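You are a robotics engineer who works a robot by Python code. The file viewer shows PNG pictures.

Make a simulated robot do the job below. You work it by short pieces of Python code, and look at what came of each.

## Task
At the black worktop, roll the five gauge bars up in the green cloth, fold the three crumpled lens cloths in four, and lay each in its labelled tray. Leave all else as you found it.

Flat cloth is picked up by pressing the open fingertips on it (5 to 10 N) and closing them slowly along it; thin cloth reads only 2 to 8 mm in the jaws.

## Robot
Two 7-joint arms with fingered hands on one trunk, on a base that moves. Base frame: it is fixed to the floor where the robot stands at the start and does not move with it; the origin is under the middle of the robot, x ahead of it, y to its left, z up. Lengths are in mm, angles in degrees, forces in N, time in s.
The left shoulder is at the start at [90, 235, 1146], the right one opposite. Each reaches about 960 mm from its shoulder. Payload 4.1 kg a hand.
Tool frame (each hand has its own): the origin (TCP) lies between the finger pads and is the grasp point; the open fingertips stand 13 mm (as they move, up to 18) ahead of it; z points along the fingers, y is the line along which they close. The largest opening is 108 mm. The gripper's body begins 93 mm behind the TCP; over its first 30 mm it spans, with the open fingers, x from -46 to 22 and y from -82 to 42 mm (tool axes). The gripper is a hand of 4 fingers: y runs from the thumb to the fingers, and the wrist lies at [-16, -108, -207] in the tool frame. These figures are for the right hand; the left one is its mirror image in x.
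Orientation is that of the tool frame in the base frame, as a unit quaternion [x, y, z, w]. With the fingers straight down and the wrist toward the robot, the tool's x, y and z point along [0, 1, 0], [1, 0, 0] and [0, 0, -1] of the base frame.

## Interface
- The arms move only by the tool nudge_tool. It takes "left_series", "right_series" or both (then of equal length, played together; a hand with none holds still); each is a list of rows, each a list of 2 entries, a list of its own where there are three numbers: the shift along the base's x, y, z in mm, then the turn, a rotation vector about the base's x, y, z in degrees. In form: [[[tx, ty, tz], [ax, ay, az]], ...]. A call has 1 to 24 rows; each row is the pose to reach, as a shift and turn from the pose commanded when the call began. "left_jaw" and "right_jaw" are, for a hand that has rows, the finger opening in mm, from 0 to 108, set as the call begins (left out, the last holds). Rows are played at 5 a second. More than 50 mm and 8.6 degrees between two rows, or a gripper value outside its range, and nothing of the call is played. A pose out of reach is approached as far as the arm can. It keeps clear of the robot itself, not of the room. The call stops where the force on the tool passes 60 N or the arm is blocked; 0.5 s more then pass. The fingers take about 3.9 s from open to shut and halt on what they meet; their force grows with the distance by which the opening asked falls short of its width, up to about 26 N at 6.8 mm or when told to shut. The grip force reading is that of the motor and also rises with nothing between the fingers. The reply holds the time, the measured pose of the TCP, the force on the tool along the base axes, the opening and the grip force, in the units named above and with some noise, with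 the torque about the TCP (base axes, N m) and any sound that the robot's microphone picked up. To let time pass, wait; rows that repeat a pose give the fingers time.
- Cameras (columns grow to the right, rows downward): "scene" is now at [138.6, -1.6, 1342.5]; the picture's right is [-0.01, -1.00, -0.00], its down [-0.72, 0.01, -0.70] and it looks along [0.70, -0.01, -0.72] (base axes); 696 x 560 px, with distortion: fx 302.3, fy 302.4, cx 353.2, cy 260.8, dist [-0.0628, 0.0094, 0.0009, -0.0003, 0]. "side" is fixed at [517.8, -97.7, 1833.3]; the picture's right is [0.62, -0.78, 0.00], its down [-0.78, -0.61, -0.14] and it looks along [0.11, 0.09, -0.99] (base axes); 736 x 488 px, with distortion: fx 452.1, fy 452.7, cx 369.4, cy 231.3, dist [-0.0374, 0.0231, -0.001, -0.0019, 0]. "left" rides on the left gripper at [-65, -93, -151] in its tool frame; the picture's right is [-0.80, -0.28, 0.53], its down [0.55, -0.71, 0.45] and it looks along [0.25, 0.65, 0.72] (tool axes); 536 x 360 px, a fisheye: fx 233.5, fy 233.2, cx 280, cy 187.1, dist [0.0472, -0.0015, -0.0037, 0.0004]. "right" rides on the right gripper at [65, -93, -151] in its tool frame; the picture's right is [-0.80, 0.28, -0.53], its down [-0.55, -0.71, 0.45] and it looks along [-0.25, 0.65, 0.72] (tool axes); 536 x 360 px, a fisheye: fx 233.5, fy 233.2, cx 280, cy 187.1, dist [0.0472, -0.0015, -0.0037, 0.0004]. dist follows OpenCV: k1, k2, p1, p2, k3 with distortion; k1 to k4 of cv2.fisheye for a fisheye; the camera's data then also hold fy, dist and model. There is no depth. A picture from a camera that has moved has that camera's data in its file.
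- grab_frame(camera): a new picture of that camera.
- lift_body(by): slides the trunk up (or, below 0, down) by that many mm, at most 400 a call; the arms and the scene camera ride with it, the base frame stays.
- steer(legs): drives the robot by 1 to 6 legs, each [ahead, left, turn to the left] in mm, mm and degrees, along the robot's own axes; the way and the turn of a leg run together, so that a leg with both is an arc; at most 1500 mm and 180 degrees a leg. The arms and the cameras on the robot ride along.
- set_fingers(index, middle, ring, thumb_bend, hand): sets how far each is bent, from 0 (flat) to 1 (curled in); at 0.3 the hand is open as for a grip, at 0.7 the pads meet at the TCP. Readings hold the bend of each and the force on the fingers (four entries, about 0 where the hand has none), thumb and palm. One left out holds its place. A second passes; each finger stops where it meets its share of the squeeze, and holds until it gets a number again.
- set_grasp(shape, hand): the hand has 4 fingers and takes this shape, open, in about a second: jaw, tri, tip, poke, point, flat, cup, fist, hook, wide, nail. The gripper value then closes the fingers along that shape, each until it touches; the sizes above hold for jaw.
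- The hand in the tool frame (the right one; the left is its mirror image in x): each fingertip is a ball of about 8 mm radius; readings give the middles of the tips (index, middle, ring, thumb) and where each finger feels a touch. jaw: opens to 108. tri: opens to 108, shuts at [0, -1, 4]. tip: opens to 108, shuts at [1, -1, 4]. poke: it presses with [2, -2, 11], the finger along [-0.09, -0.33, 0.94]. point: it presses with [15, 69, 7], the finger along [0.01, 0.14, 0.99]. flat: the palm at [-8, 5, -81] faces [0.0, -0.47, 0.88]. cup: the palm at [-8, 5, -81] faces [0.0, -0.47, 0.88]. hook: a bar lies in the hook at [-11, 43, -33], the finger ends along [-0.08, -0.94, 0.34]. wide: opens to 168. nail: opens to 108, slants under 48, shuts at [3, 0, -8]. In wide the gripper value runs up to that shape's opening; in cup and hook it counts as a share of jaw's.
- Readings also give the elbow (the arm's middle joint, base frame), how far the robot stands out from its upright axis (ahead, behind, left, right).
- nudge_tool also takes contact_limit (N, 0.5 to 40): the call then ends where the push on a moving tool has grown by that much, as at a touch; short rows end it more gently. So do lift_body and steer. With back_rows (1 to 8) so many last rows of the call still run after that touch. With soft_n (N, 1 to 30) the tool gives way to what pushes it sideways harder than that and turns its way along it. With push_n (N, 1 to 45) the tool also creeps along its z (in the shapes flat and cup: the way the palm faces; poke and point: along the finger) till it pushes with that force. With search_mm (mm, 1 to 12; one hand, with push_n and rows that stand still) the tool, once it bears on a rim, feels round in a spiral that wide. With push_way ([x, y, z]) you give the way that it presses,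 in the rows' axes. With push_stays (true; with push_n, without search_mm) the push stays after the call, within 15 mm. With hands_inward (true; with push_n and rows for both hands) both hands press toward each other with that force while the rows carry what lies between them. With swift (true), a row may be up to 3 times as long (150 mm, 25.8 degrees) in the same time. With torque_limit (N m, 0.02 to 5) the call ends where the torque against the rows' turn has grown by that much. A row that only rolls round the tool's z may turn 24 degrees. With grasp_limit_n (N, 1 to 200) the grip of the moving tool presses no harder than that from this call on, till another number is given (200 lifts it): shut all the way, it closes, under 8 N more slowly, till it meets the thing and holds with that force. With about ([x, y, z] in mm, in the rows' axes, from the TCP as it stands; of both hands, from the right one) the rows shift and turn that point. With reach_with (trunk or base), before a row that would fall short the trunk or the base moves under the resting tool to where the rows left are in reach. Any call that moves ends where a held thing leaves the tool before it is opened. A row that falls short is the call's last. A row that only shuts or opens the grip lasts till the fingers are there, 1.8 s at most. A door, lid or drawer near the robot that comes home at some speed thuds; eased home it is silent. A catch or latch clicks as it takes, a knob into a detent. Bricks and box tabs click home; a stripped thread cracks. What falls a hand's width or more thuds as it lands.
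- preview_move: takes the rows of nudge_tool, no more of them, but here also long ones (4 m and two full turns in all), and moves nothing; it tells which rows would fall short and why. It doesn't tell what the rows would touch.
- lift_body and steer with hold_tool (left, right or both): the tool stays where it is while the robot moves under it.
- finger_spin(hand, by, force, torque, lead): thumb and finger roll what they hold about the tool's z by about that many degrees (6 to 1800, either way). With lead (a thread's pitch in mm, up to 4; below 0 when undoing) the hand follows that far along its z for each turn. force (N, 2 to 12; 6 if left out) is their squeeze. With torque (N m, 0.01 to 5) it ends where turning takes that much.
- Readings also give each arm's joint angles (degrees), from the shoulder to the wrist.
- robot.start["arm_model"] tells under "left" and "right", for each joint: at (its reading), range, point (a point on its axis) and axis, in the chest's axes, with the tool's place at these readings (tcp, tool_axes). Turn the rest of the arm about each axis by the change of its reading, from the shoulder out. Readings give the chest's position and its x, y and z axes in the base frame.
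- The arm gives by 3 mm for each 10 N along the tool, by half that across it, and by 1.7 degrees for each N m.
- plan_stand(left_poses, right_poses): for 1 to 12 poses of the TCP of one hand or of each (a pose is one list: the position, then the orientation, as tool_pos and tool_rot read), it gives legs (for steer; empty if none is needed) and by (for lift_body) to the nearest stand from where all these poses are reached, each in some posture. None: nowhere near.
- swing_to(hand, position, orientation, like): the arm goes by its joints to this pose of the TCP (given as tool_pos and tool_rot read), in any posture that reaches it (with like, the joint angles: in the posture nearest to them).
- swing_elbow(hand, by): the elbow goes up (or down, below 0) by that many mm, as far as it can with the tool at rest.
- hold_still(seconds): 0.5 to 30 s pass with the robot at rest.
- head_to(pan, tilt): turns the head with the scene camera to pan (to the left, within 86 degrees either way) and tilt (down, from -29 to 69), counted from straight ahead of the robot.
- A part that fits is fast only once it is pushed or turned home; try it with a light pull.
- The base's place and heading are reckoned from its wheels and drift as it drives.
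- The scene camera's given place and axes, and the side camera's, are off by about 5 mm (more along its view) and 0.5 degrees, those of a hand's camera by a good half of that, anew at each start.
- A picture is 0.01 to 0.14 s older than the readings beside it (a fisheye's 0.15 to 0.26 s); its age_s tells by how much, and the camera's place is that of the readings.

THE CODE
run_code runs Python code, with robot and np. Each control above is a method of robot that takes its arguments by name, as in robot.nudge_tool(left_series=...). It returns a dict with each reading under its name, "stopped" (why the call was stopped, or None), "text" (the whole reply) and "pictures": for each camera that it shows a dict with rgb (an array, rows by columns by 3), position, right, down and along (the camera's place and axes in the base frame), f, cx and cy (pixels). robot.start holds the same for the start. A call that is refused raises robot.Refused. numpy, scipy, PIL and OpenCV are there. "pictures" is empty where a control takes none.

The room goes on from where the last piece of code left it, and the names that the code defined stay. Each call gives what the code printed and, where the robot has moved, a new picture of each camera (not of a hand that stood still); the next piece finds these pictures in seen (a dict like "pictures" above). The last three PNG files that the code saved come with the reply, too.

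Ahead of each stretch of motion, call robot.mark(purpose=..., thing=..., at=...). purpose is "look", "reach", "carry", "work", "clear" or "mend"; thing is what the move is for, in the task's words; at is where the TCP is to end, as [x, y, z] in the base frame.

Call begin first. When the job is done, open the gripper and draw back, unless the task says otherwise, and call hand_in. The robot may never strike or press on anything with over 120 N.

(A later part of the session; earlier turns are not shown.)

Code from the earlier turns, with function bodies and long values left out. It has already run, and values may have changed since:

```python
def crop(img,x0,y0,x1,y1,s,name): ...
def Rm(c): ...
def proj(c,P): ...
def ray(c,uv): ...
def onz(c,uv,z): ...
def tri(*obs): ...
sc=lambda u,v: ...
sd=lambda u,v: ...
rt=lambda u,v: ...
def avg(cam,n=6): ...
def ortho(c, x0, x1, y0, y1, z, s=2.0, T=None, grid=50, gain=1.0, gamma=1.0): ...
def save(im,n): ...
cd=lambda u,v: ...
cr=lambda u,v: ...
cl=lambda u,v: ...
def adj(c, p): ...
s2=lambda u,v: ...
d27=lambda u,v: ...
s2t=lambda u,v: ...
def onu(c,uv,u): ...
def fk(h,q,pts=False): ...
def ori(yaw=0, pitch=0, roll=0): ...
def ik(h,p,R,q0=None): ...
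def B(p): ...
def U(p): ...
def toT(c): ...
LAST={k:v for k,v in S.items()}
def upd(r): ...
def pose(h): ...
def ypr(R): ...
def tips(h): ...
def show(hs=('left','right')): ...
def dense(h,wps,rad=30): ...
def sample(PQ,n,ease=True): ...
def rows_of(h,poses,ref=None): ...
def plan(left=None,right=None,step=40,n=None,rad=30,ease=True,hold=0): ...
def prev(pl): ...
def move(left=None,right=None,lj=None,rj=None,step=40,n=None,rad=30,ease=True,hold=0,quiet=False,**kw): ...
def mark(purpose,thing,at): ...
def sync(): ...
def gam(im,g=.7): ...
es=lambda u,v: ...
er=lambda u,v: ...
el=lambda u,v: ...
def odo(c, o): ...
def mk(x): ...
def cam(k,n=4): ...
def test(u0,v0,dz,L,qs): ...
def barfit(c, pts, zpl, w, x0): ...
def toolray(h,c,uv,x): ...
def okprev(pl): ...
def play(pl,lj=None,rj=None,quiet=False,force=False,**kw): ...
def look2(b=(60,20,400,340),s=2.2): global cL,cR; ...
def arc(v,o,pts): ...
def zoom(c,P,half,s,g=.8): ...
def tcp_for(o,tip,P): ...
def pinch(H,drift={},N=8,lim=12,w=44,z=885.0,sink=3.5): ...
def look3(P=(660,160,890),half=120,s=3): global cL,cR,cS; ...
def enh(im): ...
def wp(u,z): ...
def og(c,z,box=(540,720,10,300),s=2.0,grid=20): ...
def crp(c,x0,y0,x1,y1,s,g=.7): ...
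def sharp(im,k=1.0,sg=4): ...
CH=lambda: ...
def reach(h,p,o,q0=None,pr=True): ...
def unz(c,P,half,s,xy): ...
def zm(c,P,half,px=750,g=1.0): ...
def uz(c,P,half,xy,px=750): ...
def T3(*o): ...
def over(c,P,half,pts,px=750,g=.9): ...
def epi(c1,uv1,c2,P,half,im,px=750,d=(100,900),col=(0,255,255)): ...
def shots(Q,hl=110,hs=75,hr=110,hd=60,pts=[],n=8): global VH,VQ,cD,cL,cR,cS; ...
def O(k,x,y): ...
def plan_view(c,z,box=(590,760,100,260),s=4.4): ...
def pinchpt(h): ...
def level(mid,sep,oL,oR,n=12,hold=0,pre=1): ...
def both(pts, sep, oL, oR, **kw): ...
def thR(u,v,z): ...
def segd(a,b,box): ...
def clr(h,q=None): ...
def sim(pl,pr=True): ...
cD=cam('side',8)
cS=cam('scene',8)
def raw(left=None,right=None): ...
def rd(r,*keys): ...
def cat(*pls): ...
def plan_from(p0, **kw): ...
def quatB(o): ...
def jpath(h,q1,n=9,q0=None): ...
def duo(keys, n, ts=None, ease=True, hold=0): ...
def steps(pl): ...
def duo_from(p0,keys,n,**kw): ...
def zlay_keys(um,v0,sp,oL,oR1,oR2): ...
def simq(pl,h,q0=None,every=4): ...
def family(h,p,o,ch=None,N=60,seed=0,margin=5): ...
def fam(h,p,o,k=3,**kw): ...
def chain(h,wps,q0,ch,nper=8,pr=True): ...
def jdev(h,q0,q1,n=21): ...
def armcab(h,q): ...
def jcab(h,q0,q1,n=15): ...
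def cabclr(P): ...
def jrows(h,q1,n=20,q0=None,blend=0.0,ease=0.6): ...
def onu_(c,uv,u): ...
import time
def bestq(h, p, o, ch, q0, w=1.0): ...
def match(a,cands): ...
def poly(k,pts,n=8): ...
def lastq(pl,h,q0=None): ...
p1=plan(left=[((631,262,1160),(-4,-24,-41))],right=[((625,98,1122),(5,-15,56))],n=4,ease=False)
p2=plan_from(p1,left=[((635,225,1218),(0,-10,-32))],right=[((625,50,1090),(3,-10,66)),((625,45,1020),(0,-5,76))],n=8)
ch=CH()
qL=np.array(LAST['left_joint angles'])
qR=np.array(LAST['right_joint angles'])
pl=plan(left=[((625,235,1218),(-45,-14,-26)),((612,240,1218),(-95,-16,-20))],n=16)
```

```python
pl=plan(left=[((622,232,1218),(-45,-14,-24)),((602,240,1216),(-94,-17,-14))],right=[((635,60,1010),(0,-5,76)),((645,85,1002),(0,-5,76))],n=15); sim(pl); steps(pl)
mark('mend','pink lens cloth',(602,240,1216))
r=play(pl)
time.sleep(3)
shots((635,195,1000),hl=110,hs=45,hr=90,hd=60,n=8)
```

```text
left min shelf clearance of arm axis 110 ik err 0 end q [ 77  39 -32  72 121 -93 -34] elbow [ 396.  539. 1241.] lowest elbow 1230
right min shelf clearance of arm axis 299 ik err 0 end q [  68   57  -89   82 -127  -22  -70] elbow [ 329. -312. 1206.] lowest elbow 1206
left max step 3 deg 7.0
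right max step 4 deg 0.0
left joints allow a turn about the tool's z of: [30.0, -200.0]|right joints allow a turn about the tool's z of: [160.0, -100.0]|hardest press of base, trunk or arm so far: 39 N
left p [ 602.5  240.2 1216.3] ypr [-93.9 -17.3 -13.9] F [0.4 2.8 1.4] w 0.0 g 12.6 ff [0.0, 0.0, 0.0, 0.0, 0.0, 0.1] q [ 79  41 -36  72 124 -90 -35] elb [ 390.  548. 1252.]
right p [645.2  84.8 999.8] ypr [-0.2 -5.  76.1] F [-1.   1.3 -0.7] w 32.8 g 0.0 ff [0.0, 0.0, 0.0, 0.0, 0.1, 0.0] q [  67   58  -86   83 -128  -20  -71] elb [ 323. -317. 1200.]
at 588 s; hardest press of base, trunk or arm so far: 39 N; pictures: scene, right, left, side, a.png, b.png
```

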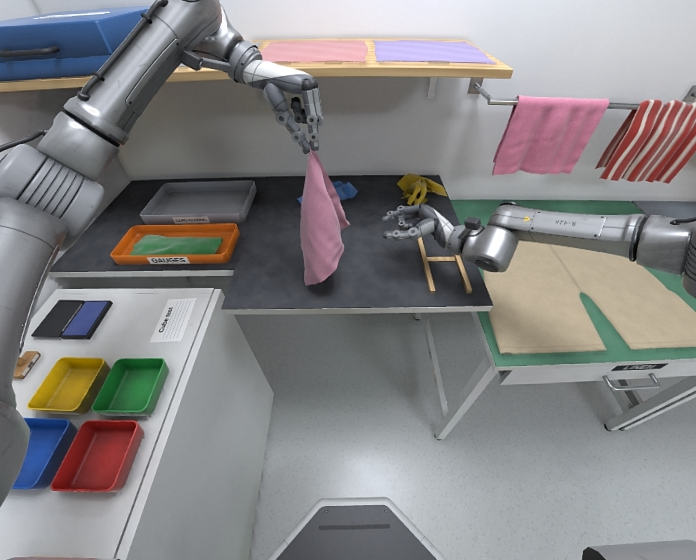

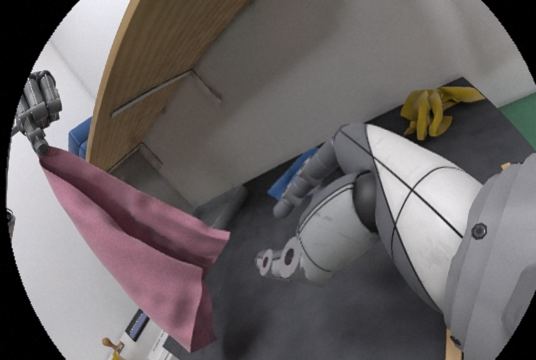

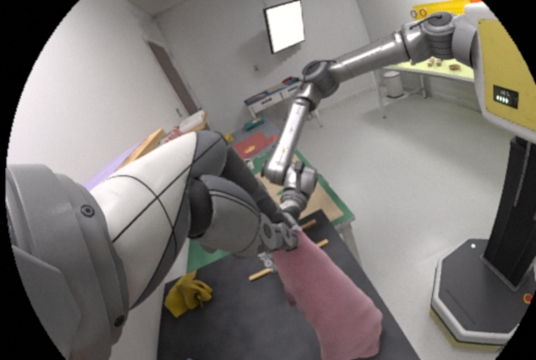

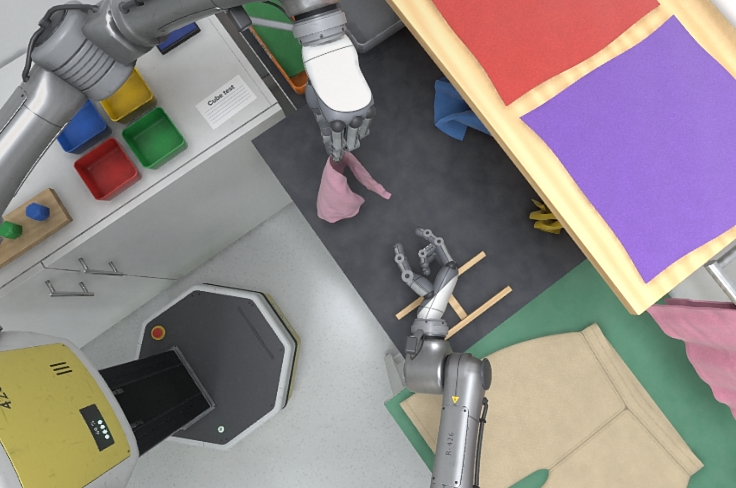

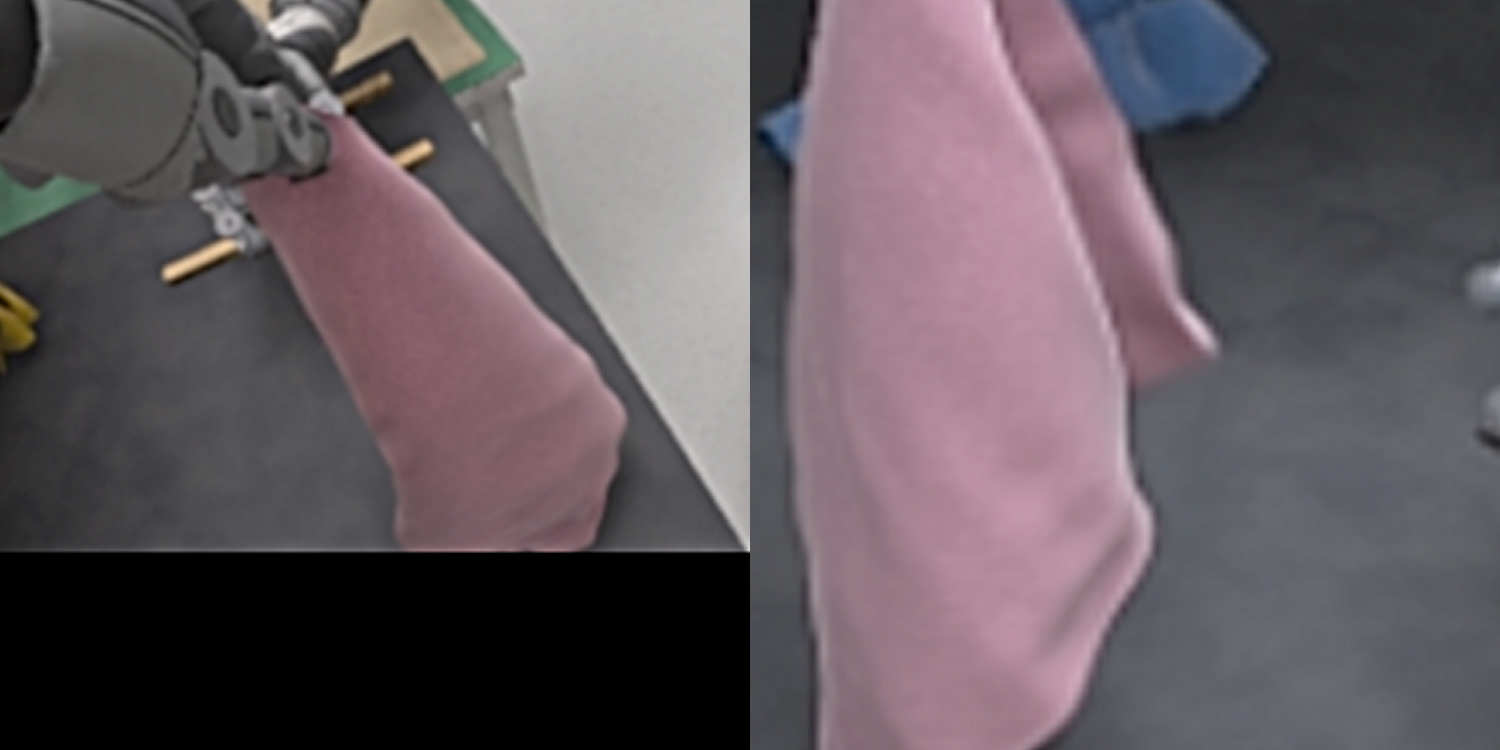

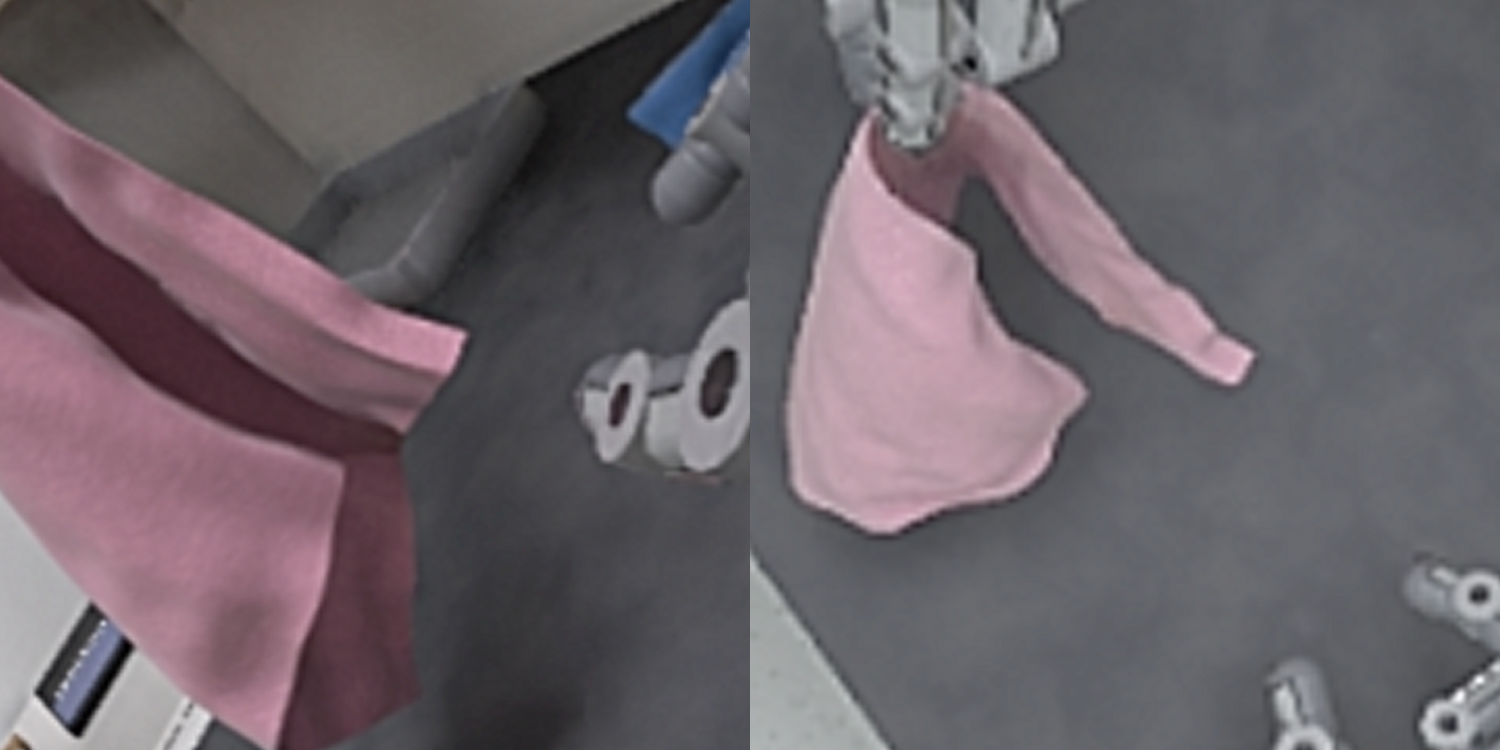

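```python
tip=T3(O('S',1218,353),O('R',468,335),O('D',1255,358))
print('other corner');T3(O('R',343,467),O('D',1088,393))
print('lower edge');T3(O('R',447,380),O('D',1237,385))
eS=poly('S',[(1218,353),(1180,295),(1165,230),(1130,140),(1070,10)])
for r_ in [(420,320),(365,300),(300,252),(200,190)]: print('upper edge',match(O('R',*r_),eS))
eS=poly('S',[(1218,353),(1190,368),(1135,385)])
for r_ in [(447,380),(425,410)]: print('lower edge',match(O('R',*r_),eS))
print(tips('right')[[0,3]],pose('right')[0])
```

```text
[662.4 175.5 989. ] [6.8 8.2 9.6]
other corner
[617.2 200.  991.9] [6.7 6.7]
lower edge
[652.4 178.6 987.5] [10.9 10.9]
upper edge (array([ 646.2,  173.2, 1005.9]), np.float64(0.1), 3)
upper edge (array([ 642.4,  178.2, 1019.4]), np.float64(0.1), 7)
upper edge (array([ 641.8,  182.1, 1039.1]), np.float64(0.5), 14)
upper edge (array([ 638.8,  189.1, 1067.8]), np.float64(0.3), 22)
lower edge (array([647.1, 190.8, 984.4]), np.float64(2.1), 15)
lower edge (array([637.5, 190.1, 988.4]), np.float64(5.2), 15)
[[ 668.4   89.  1001.9]
 [ 620.    88.   994.5]] [645.2  84.8 999.8]
at 588 s; hardest press of base, trunk or arm so far: 39 N; pictures: none, as the robot has not moved
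```

```python
time.sleep(3)
shots((655,178,995),hl=110,hs=22,hr=45,hd=30,n=6)
```

```text
at 588 s; hardest press of base, trunk or arm so far: 39 N; pictures: a.png, b.png
```

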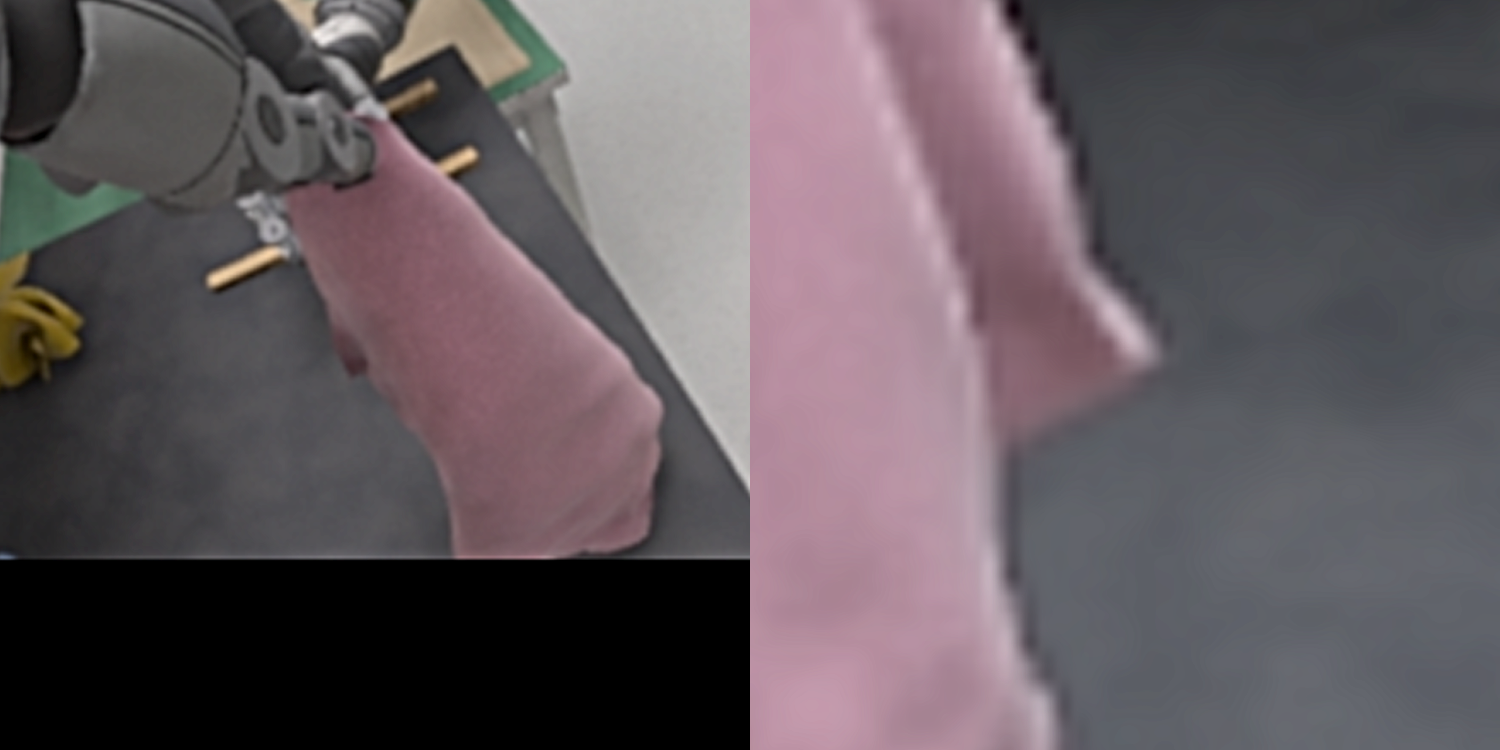

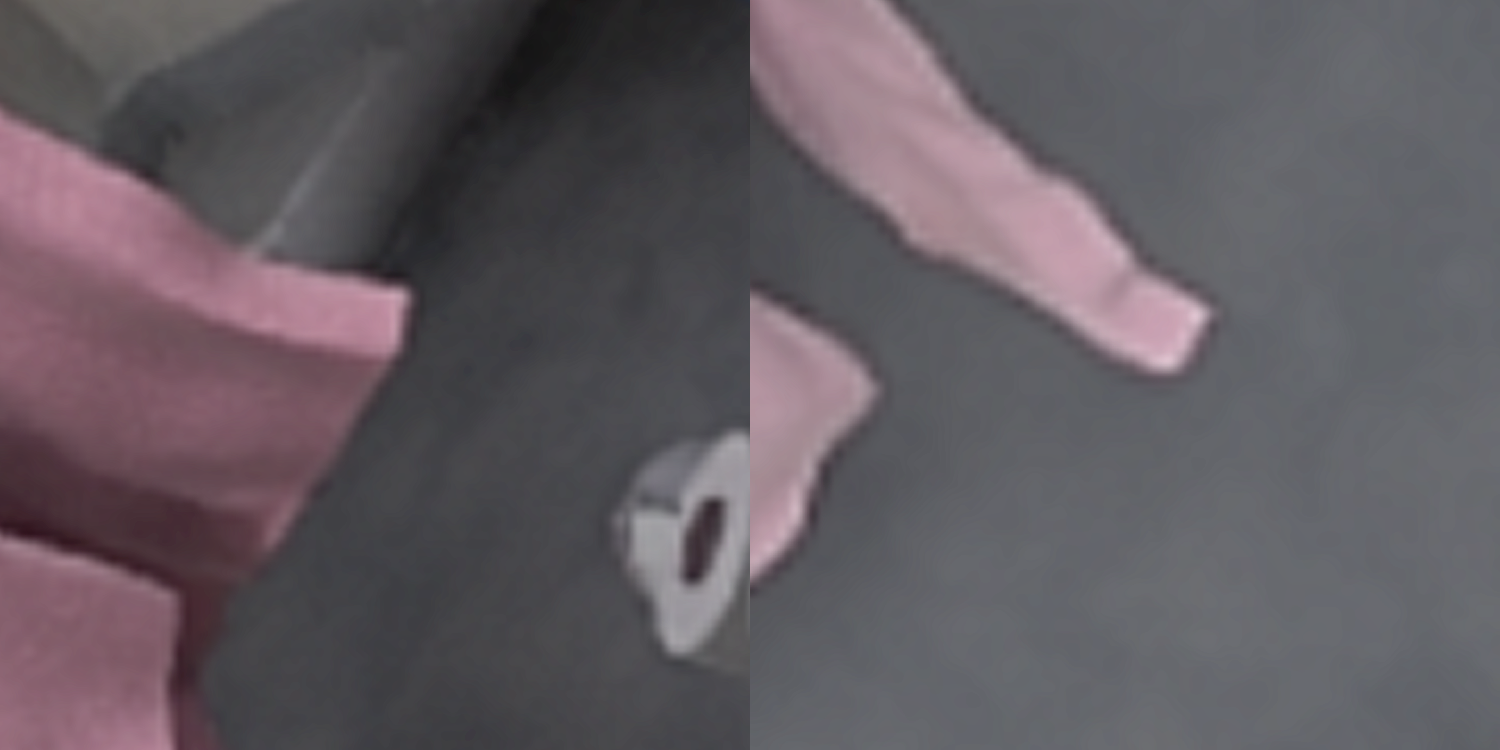

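```python
print('a');T3(O('R',400,356),O('D',1170,373)); T3(O('R',400,356),O('D',1170,373),O('S',1150,362))
print('b');T3(O('R',411,292),O('D',1211,315)); T3(O('R',411,292),O('D',1211,315),O('S',1158,352))
print('cross');T3(O('R',411,292),O('D',1170,373));T3(O('R',400,356),O('D',1211,315))
print('RS');T3(O('R',400,356),O('S',1150,362));T3(O('R',411,292),O('S',1158,352))
print('DS');T3(O('D',1170,373),O('S',1150,362));T3(O('D',1211,315),O('S',1158,352))
print('c4');T3(O('R',180,600),O('D',878,388))
print(proj(cD,tips('right')[0]),proj(cD,tips('right')[3]))
im=zm(cD,tips('right')[[0,3]].mean(0),30); Qm=tips('right')[[0,3]].mean(0)
save(np.hstack([over(cD,Qm,30,list(tips('right')[[0,3]])),over(cS,Qm,22,list(tips('right')[[0,3]]))]),'c.png')
```

```text
a
[659.6 174.9 994.5] [1.3 1.3]
[659.5 174.8 994.2] [1.3 1.4 0.5]
b
[669.7 178.2 996.6] [1.1 1.1]
[668.2 176.3 994.2] [3.  3.4 5.3]
cross
[662.3 172.5 999.4] [2.5 2.5]
[666.9 180.6 991.6] [5.2 5.2]
RS
[657.9 174.5 994.8] [0.1 0.1]
[663.6 173.3 996.2] [3.2 3.2]
DS
[661.1 174.6 992.4] [0.1 0.1]
[672.1 176.3 986.2] [2.9 2.9]
c4
[621.9 198.9 993.6] [1.8 1.8]
[418.3 232.3] [397.4 248.3]
at 588 s; hardest press of base, trunk or arm so far: 39 N; pictures: c.png
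```

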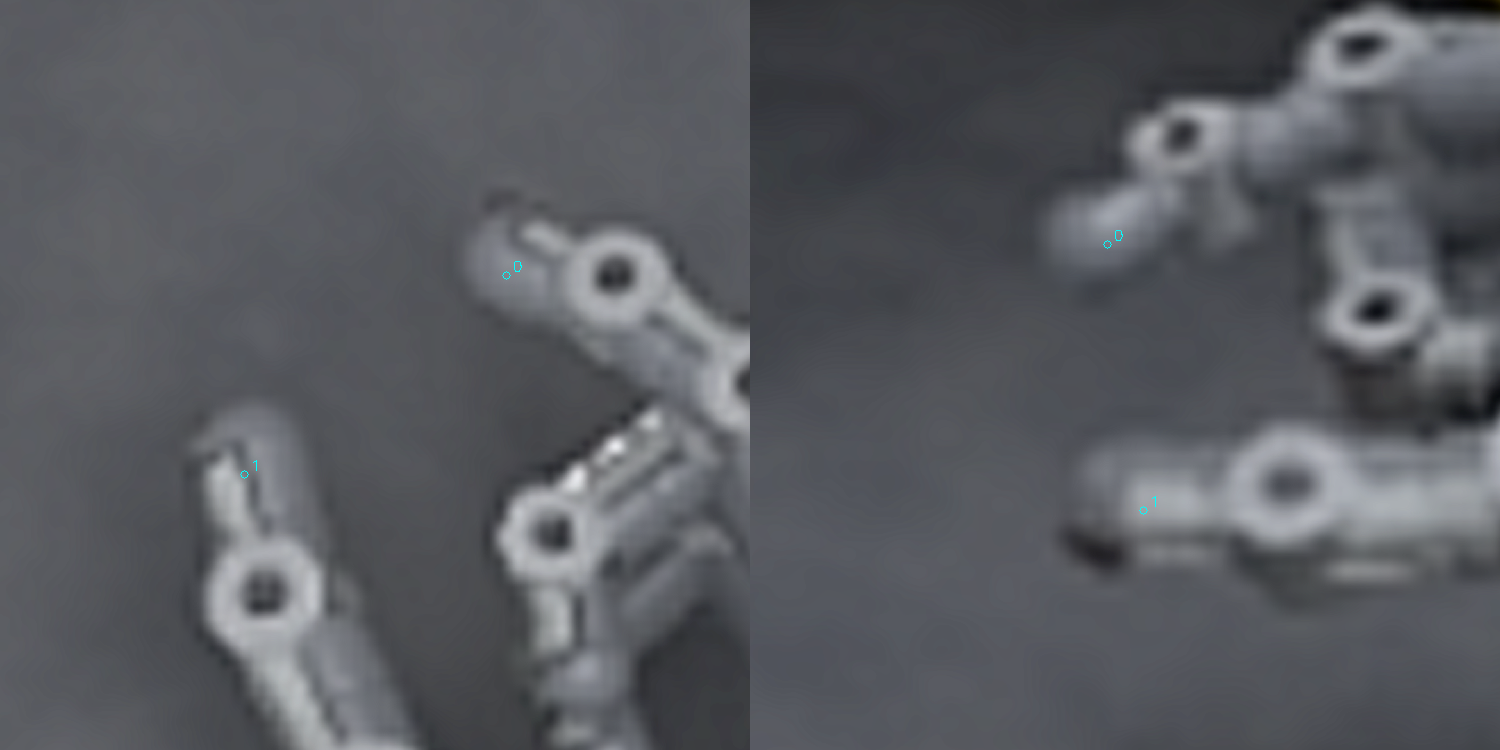

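```python
oR=(33,-5,76)
pl=plan(right=[((676,135,1010),(24,-5,76)),((672,162,1009),oR),((659,183,1006.5),oR)],n=9,rad=20); sim(pl); steps(pl)
mark('mend','pink lens cloth',(659,183,1006))
r=play(pl,rj=36); print(tips('right')[[0,3]])
time.sleep(1)
shots((655,180,1000),hl=110,hs=22,hr=45,hd=30,n=4)
```

```text
right min shelf clearance of arm axis 243 ik err 0 end q [  82   31 -103   44 -154  -59  -35] elbow [ 412. -144. 1213.] lowest elbow 1208
right max step 19 deg 5.3
right joints allow a turn about the tool's z of: [90.0, -20.0]|hardest press of base, trunk or arm so far: 39 N
right p [ 659.2  183.  1004.6] ypr [32.8 -4.9 75.9] F [ 1.7  1.4 -2.1] w 36.0 g 0.0 ff [0.0, 0.0, 0.0, 0.0, 0.0, 0.0] q [  85   31 -114   44 -142  -61  -40] elb [ 415. -134. 1232.]
[[ 678.6  200.6 1007.6]
 [ 636.6  171.8  999. ]]
at 592 s; hardest press of base, trunk or arm so far: 39 N; pictures: scene, right, side, a.png, b.png
```

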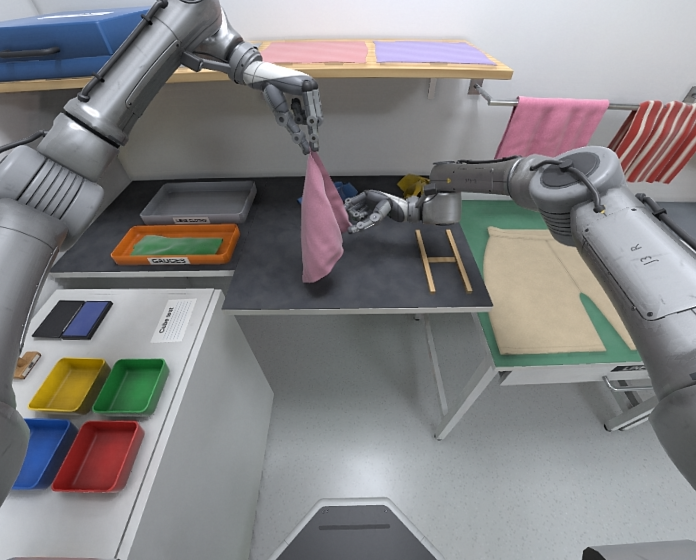

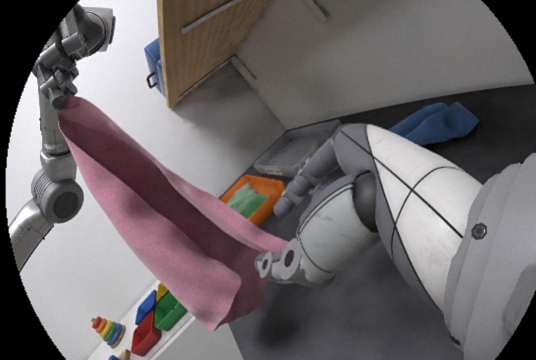

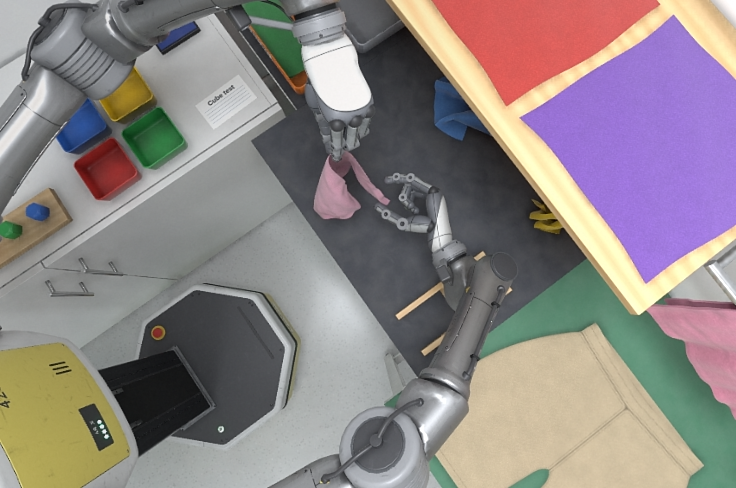

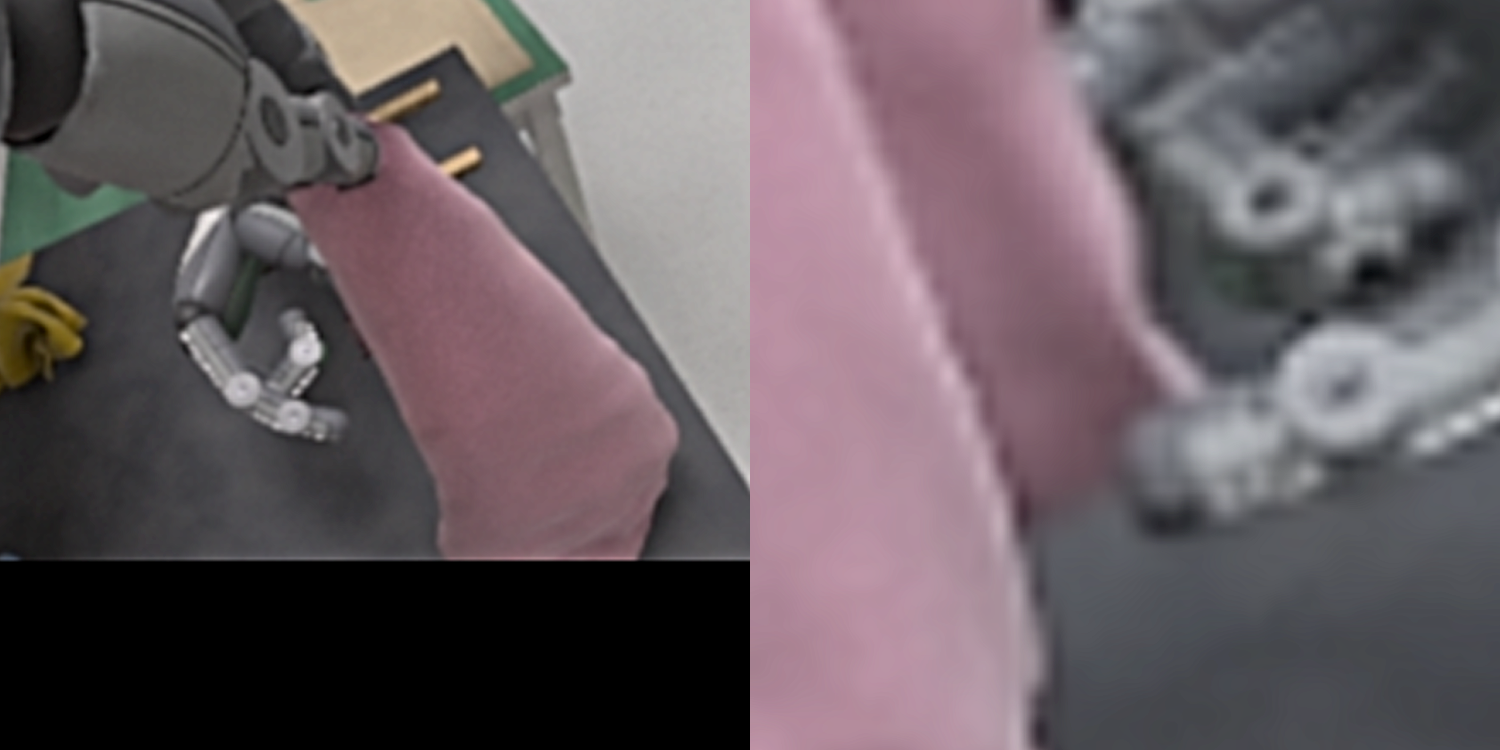

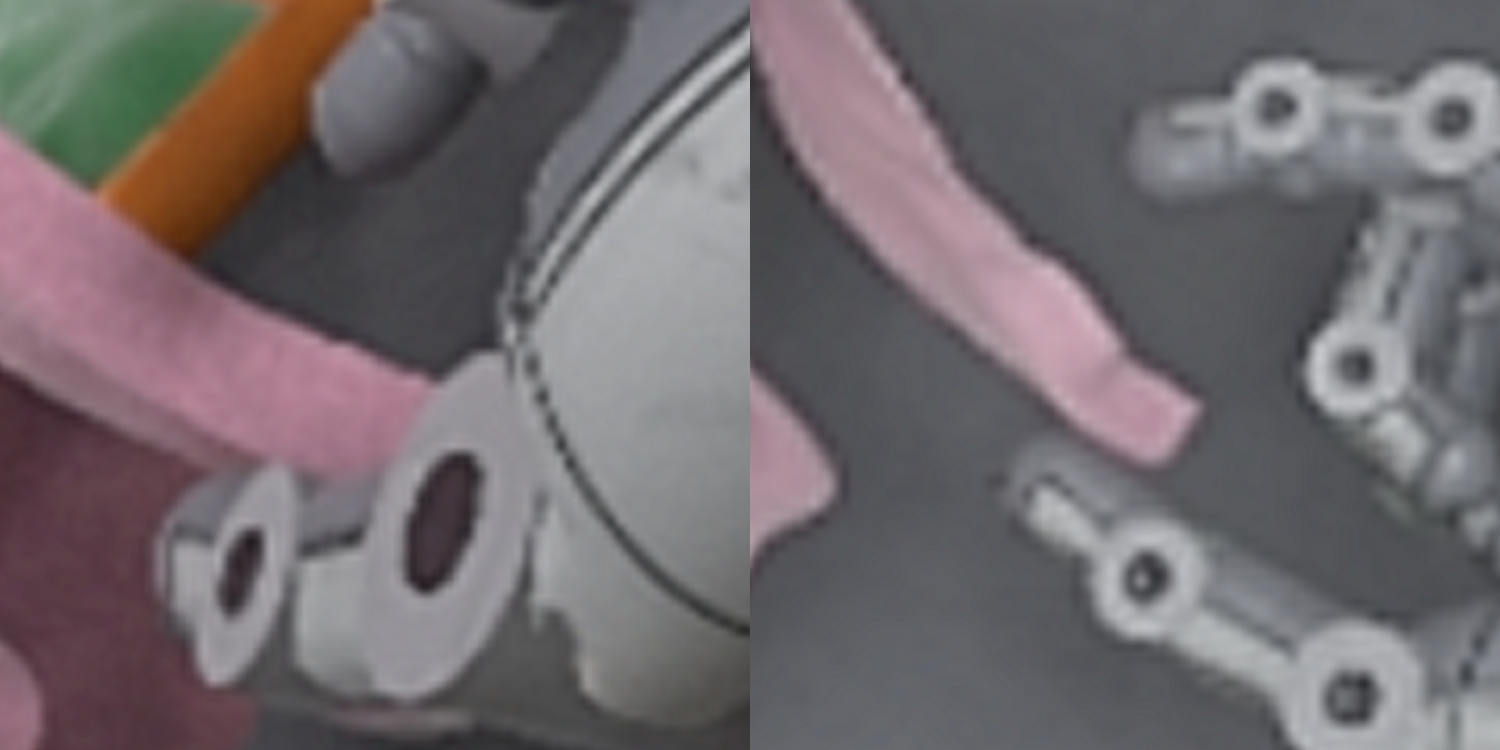

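```python
P0=np.array([659,183,1006.5]); P1=np.array([657,178,1006.5])
pl=raw(right=[(P0+(P1-P0)*f_,oR) for f_ in (.2,.45,.7,.9,1,1,1,1)])
r=play(pl,rj=0,grasp_limit_n=12); print(tips('right')[[0,3]])
shots((655,180,1000),hl=110,hs=22,hr=45,hd=30,n=4)
pl=duo([((625,190,1130),60,195,(-88,-12,-5),(50,-22,50)),((595,160,1128),90,205,(-72,-6,5),(68,-40,14))],18,ts=[.6,1])
sim(pl); steps(pl); print([round(np.linalg.norm(a[0]-b[0])) for a,b in zip(pl['left'],pl['right'])]); print(okprev(pl))
```

```text
right joints allow a turn about the tool's z of: [100.0, -20.0]|hardest press of base, trunk or arm so far: 39 N
right p [ 657.1  177.6 1004.1] ypr [32.8 -4.9 75.9] F [ 0.8  2.6 -1.4] w 0.0 g 11.8 ff [0.0, 0.0, 0.0, 0.0, 0.0, 0.0] q [  85   32 -114   45 -142  -61  -41] elb [ 414. -139. 1233.]
[[ 659.9  185.  1005.3]
 [ 647.8  177.1 1003.7]]
left min shelf clearance of arm axis 119 ik err 0 end q [ 71  47 -50 127  75 -67  20] elbow [ 369.  595. 1211.] lowest elbow 1202
right min shelf clearance of arm axis 79 ik err 0 end q [ 101   41 -112   57 -149  -52  -91] elbow [ 396. -168. 1353.] lowest elbow 1229
left max step 15 deg 3.3
right max step 20 deg 5.6
[222, 219, 215, 212, 208, 205, 202, 200, 199, 198, 198, 198, 198, 199, 201, 202, 204, 205]
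True
at 595 s; hardest press of base, trunk or arm so far: 39 N; pictures: scene, right, side, a.png, b.png
```

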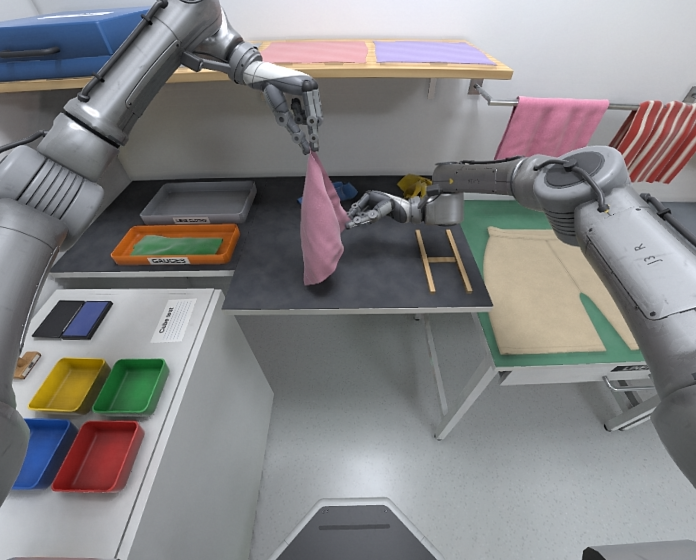

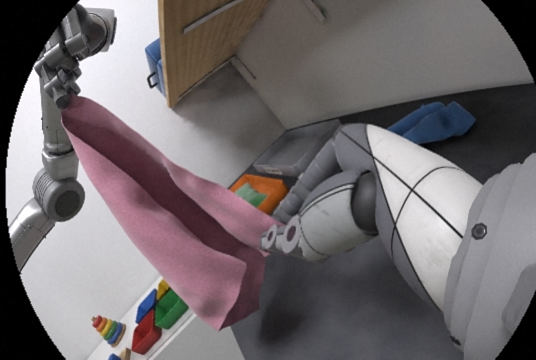

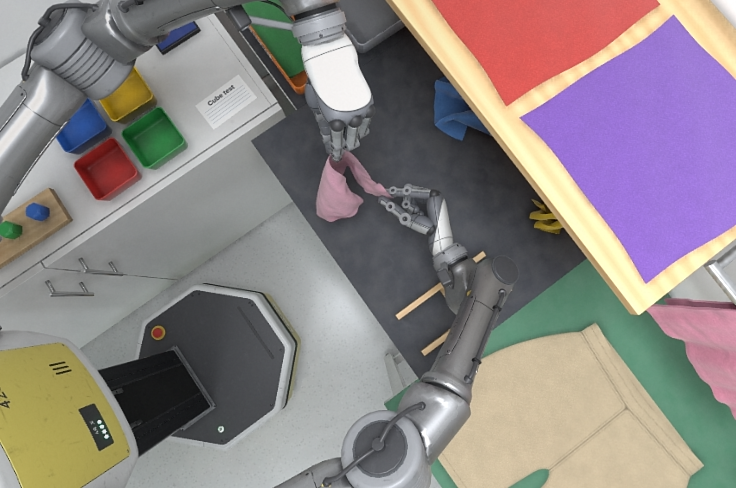

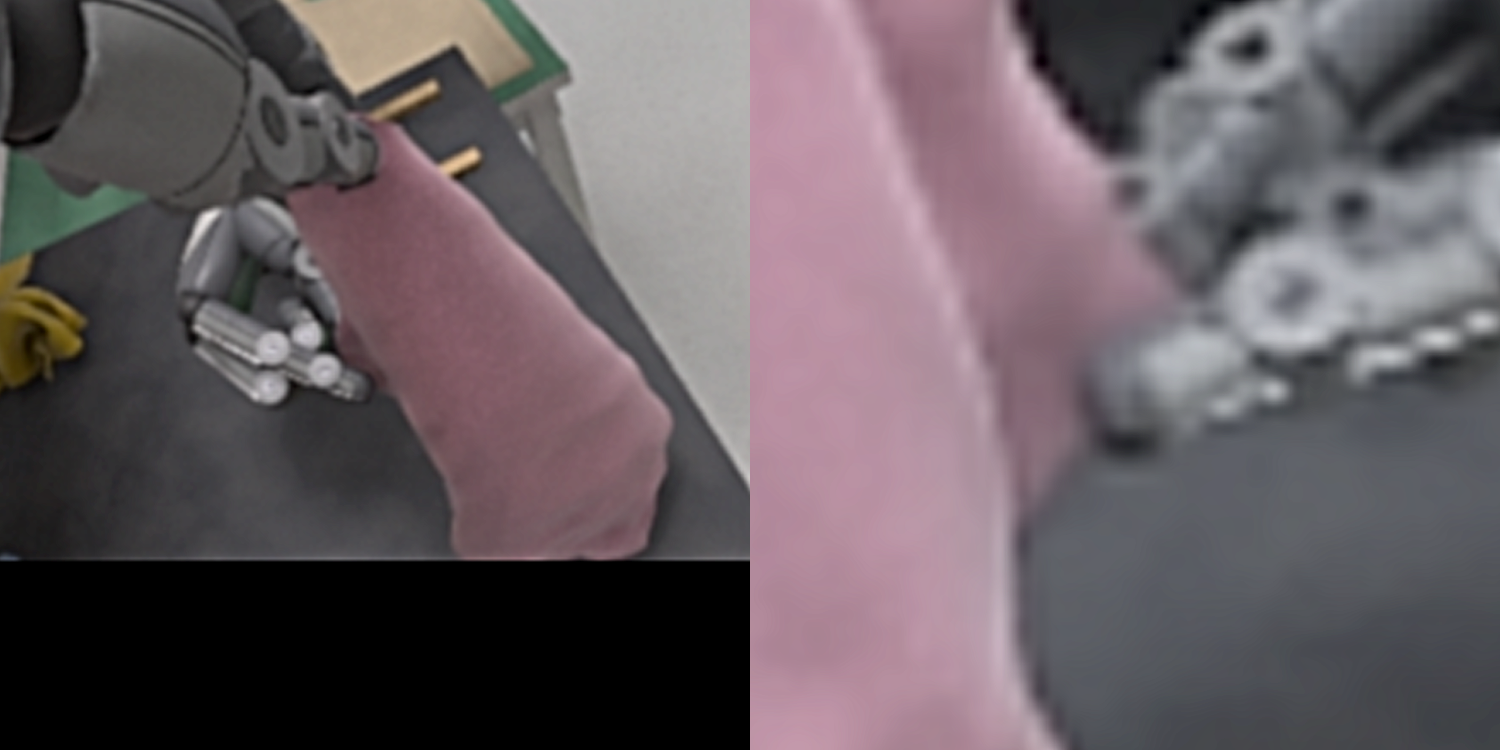

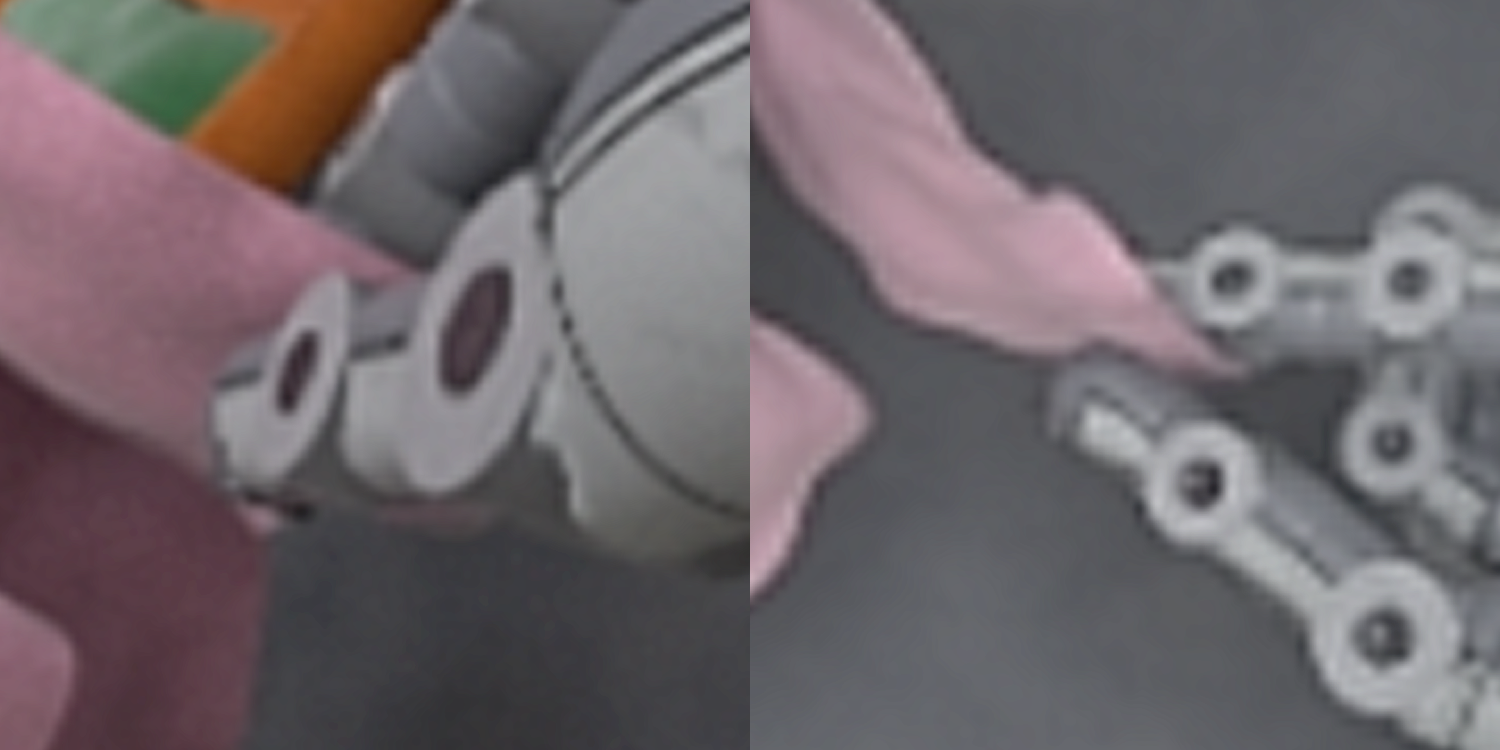

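```python
oLz=(-72,-6,5); oRz=(68,-40,14)
pl=duo([((605,190,1122),60,202,(-88,-12,-5),(46,-30,42)),((602,150,1128),90,216,oLz,oRz)],18,ts=[.6,1])
sim(pl); steps(pl); print([round(np.linalg.norm(a[0]-b[0])) for a,b in zip(pl['left'],pl['right'])])
mark('mend','pink lens cloth',(494,150,1131))
r=play(pl)
time.sleep(3)
shots((602,150,1020),hl=170,hs=90,hr=170,hd=100,n=4)
```

```text
left min shelf clearance of arm axis 120 ik err 0 end q [ 71  46 -51 126  74 -68  20] elbow [ 374.  586. 1211.] lowest elbow 1196
right min shelf clearance of arm axis 104 ik err 0 end q [  99   40 -109   53 -153  -54  -88] elbow [ 399. -168. 1342.] lowest elbow 1232
left max step 18 deg 3.3
right max step 18 deg 4.4
[223, 220, 217, 214, 212, 209, 207, 206, 205, 204, 204, 205, 206, 208, 210, 212, 214, 216]
left joints allow a turn about the tool's z of: [200.0, -140.0]|right joints allow a turn about the tool's z of: [70.0, -30.0]|hardest press of base, trunk or arm so far: 39 N
left p [ 494.3  150.3 1132.4] ypr [-71.9  -6.4   5.1] F [0.2 2.3 1.2] w 0.0 g 12.0 ff [0.1, 0.1, 0.0, 0.0, 0.0, 0.0] q [ 72  46 -51 127  74 -66  21] elb [ 368.  590. 1217.]
right p [ 709.9  148.2 1129.1] ypr [ 67.8 -40.   14.2] F [ 1.3  0.1 -1.1] w 0.0 g 12.0 ff [0.0, 0.1, 0.0, 0.0, 0.1, 0.1] q [ 102   40 -117   53 -144  -55  -93] elb [ 396. -159. 1357.]
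at 601 s; hardest press of base, trunk or arm so far: 39 N; pictures: scene, right, left, side, a.png, b.png
```

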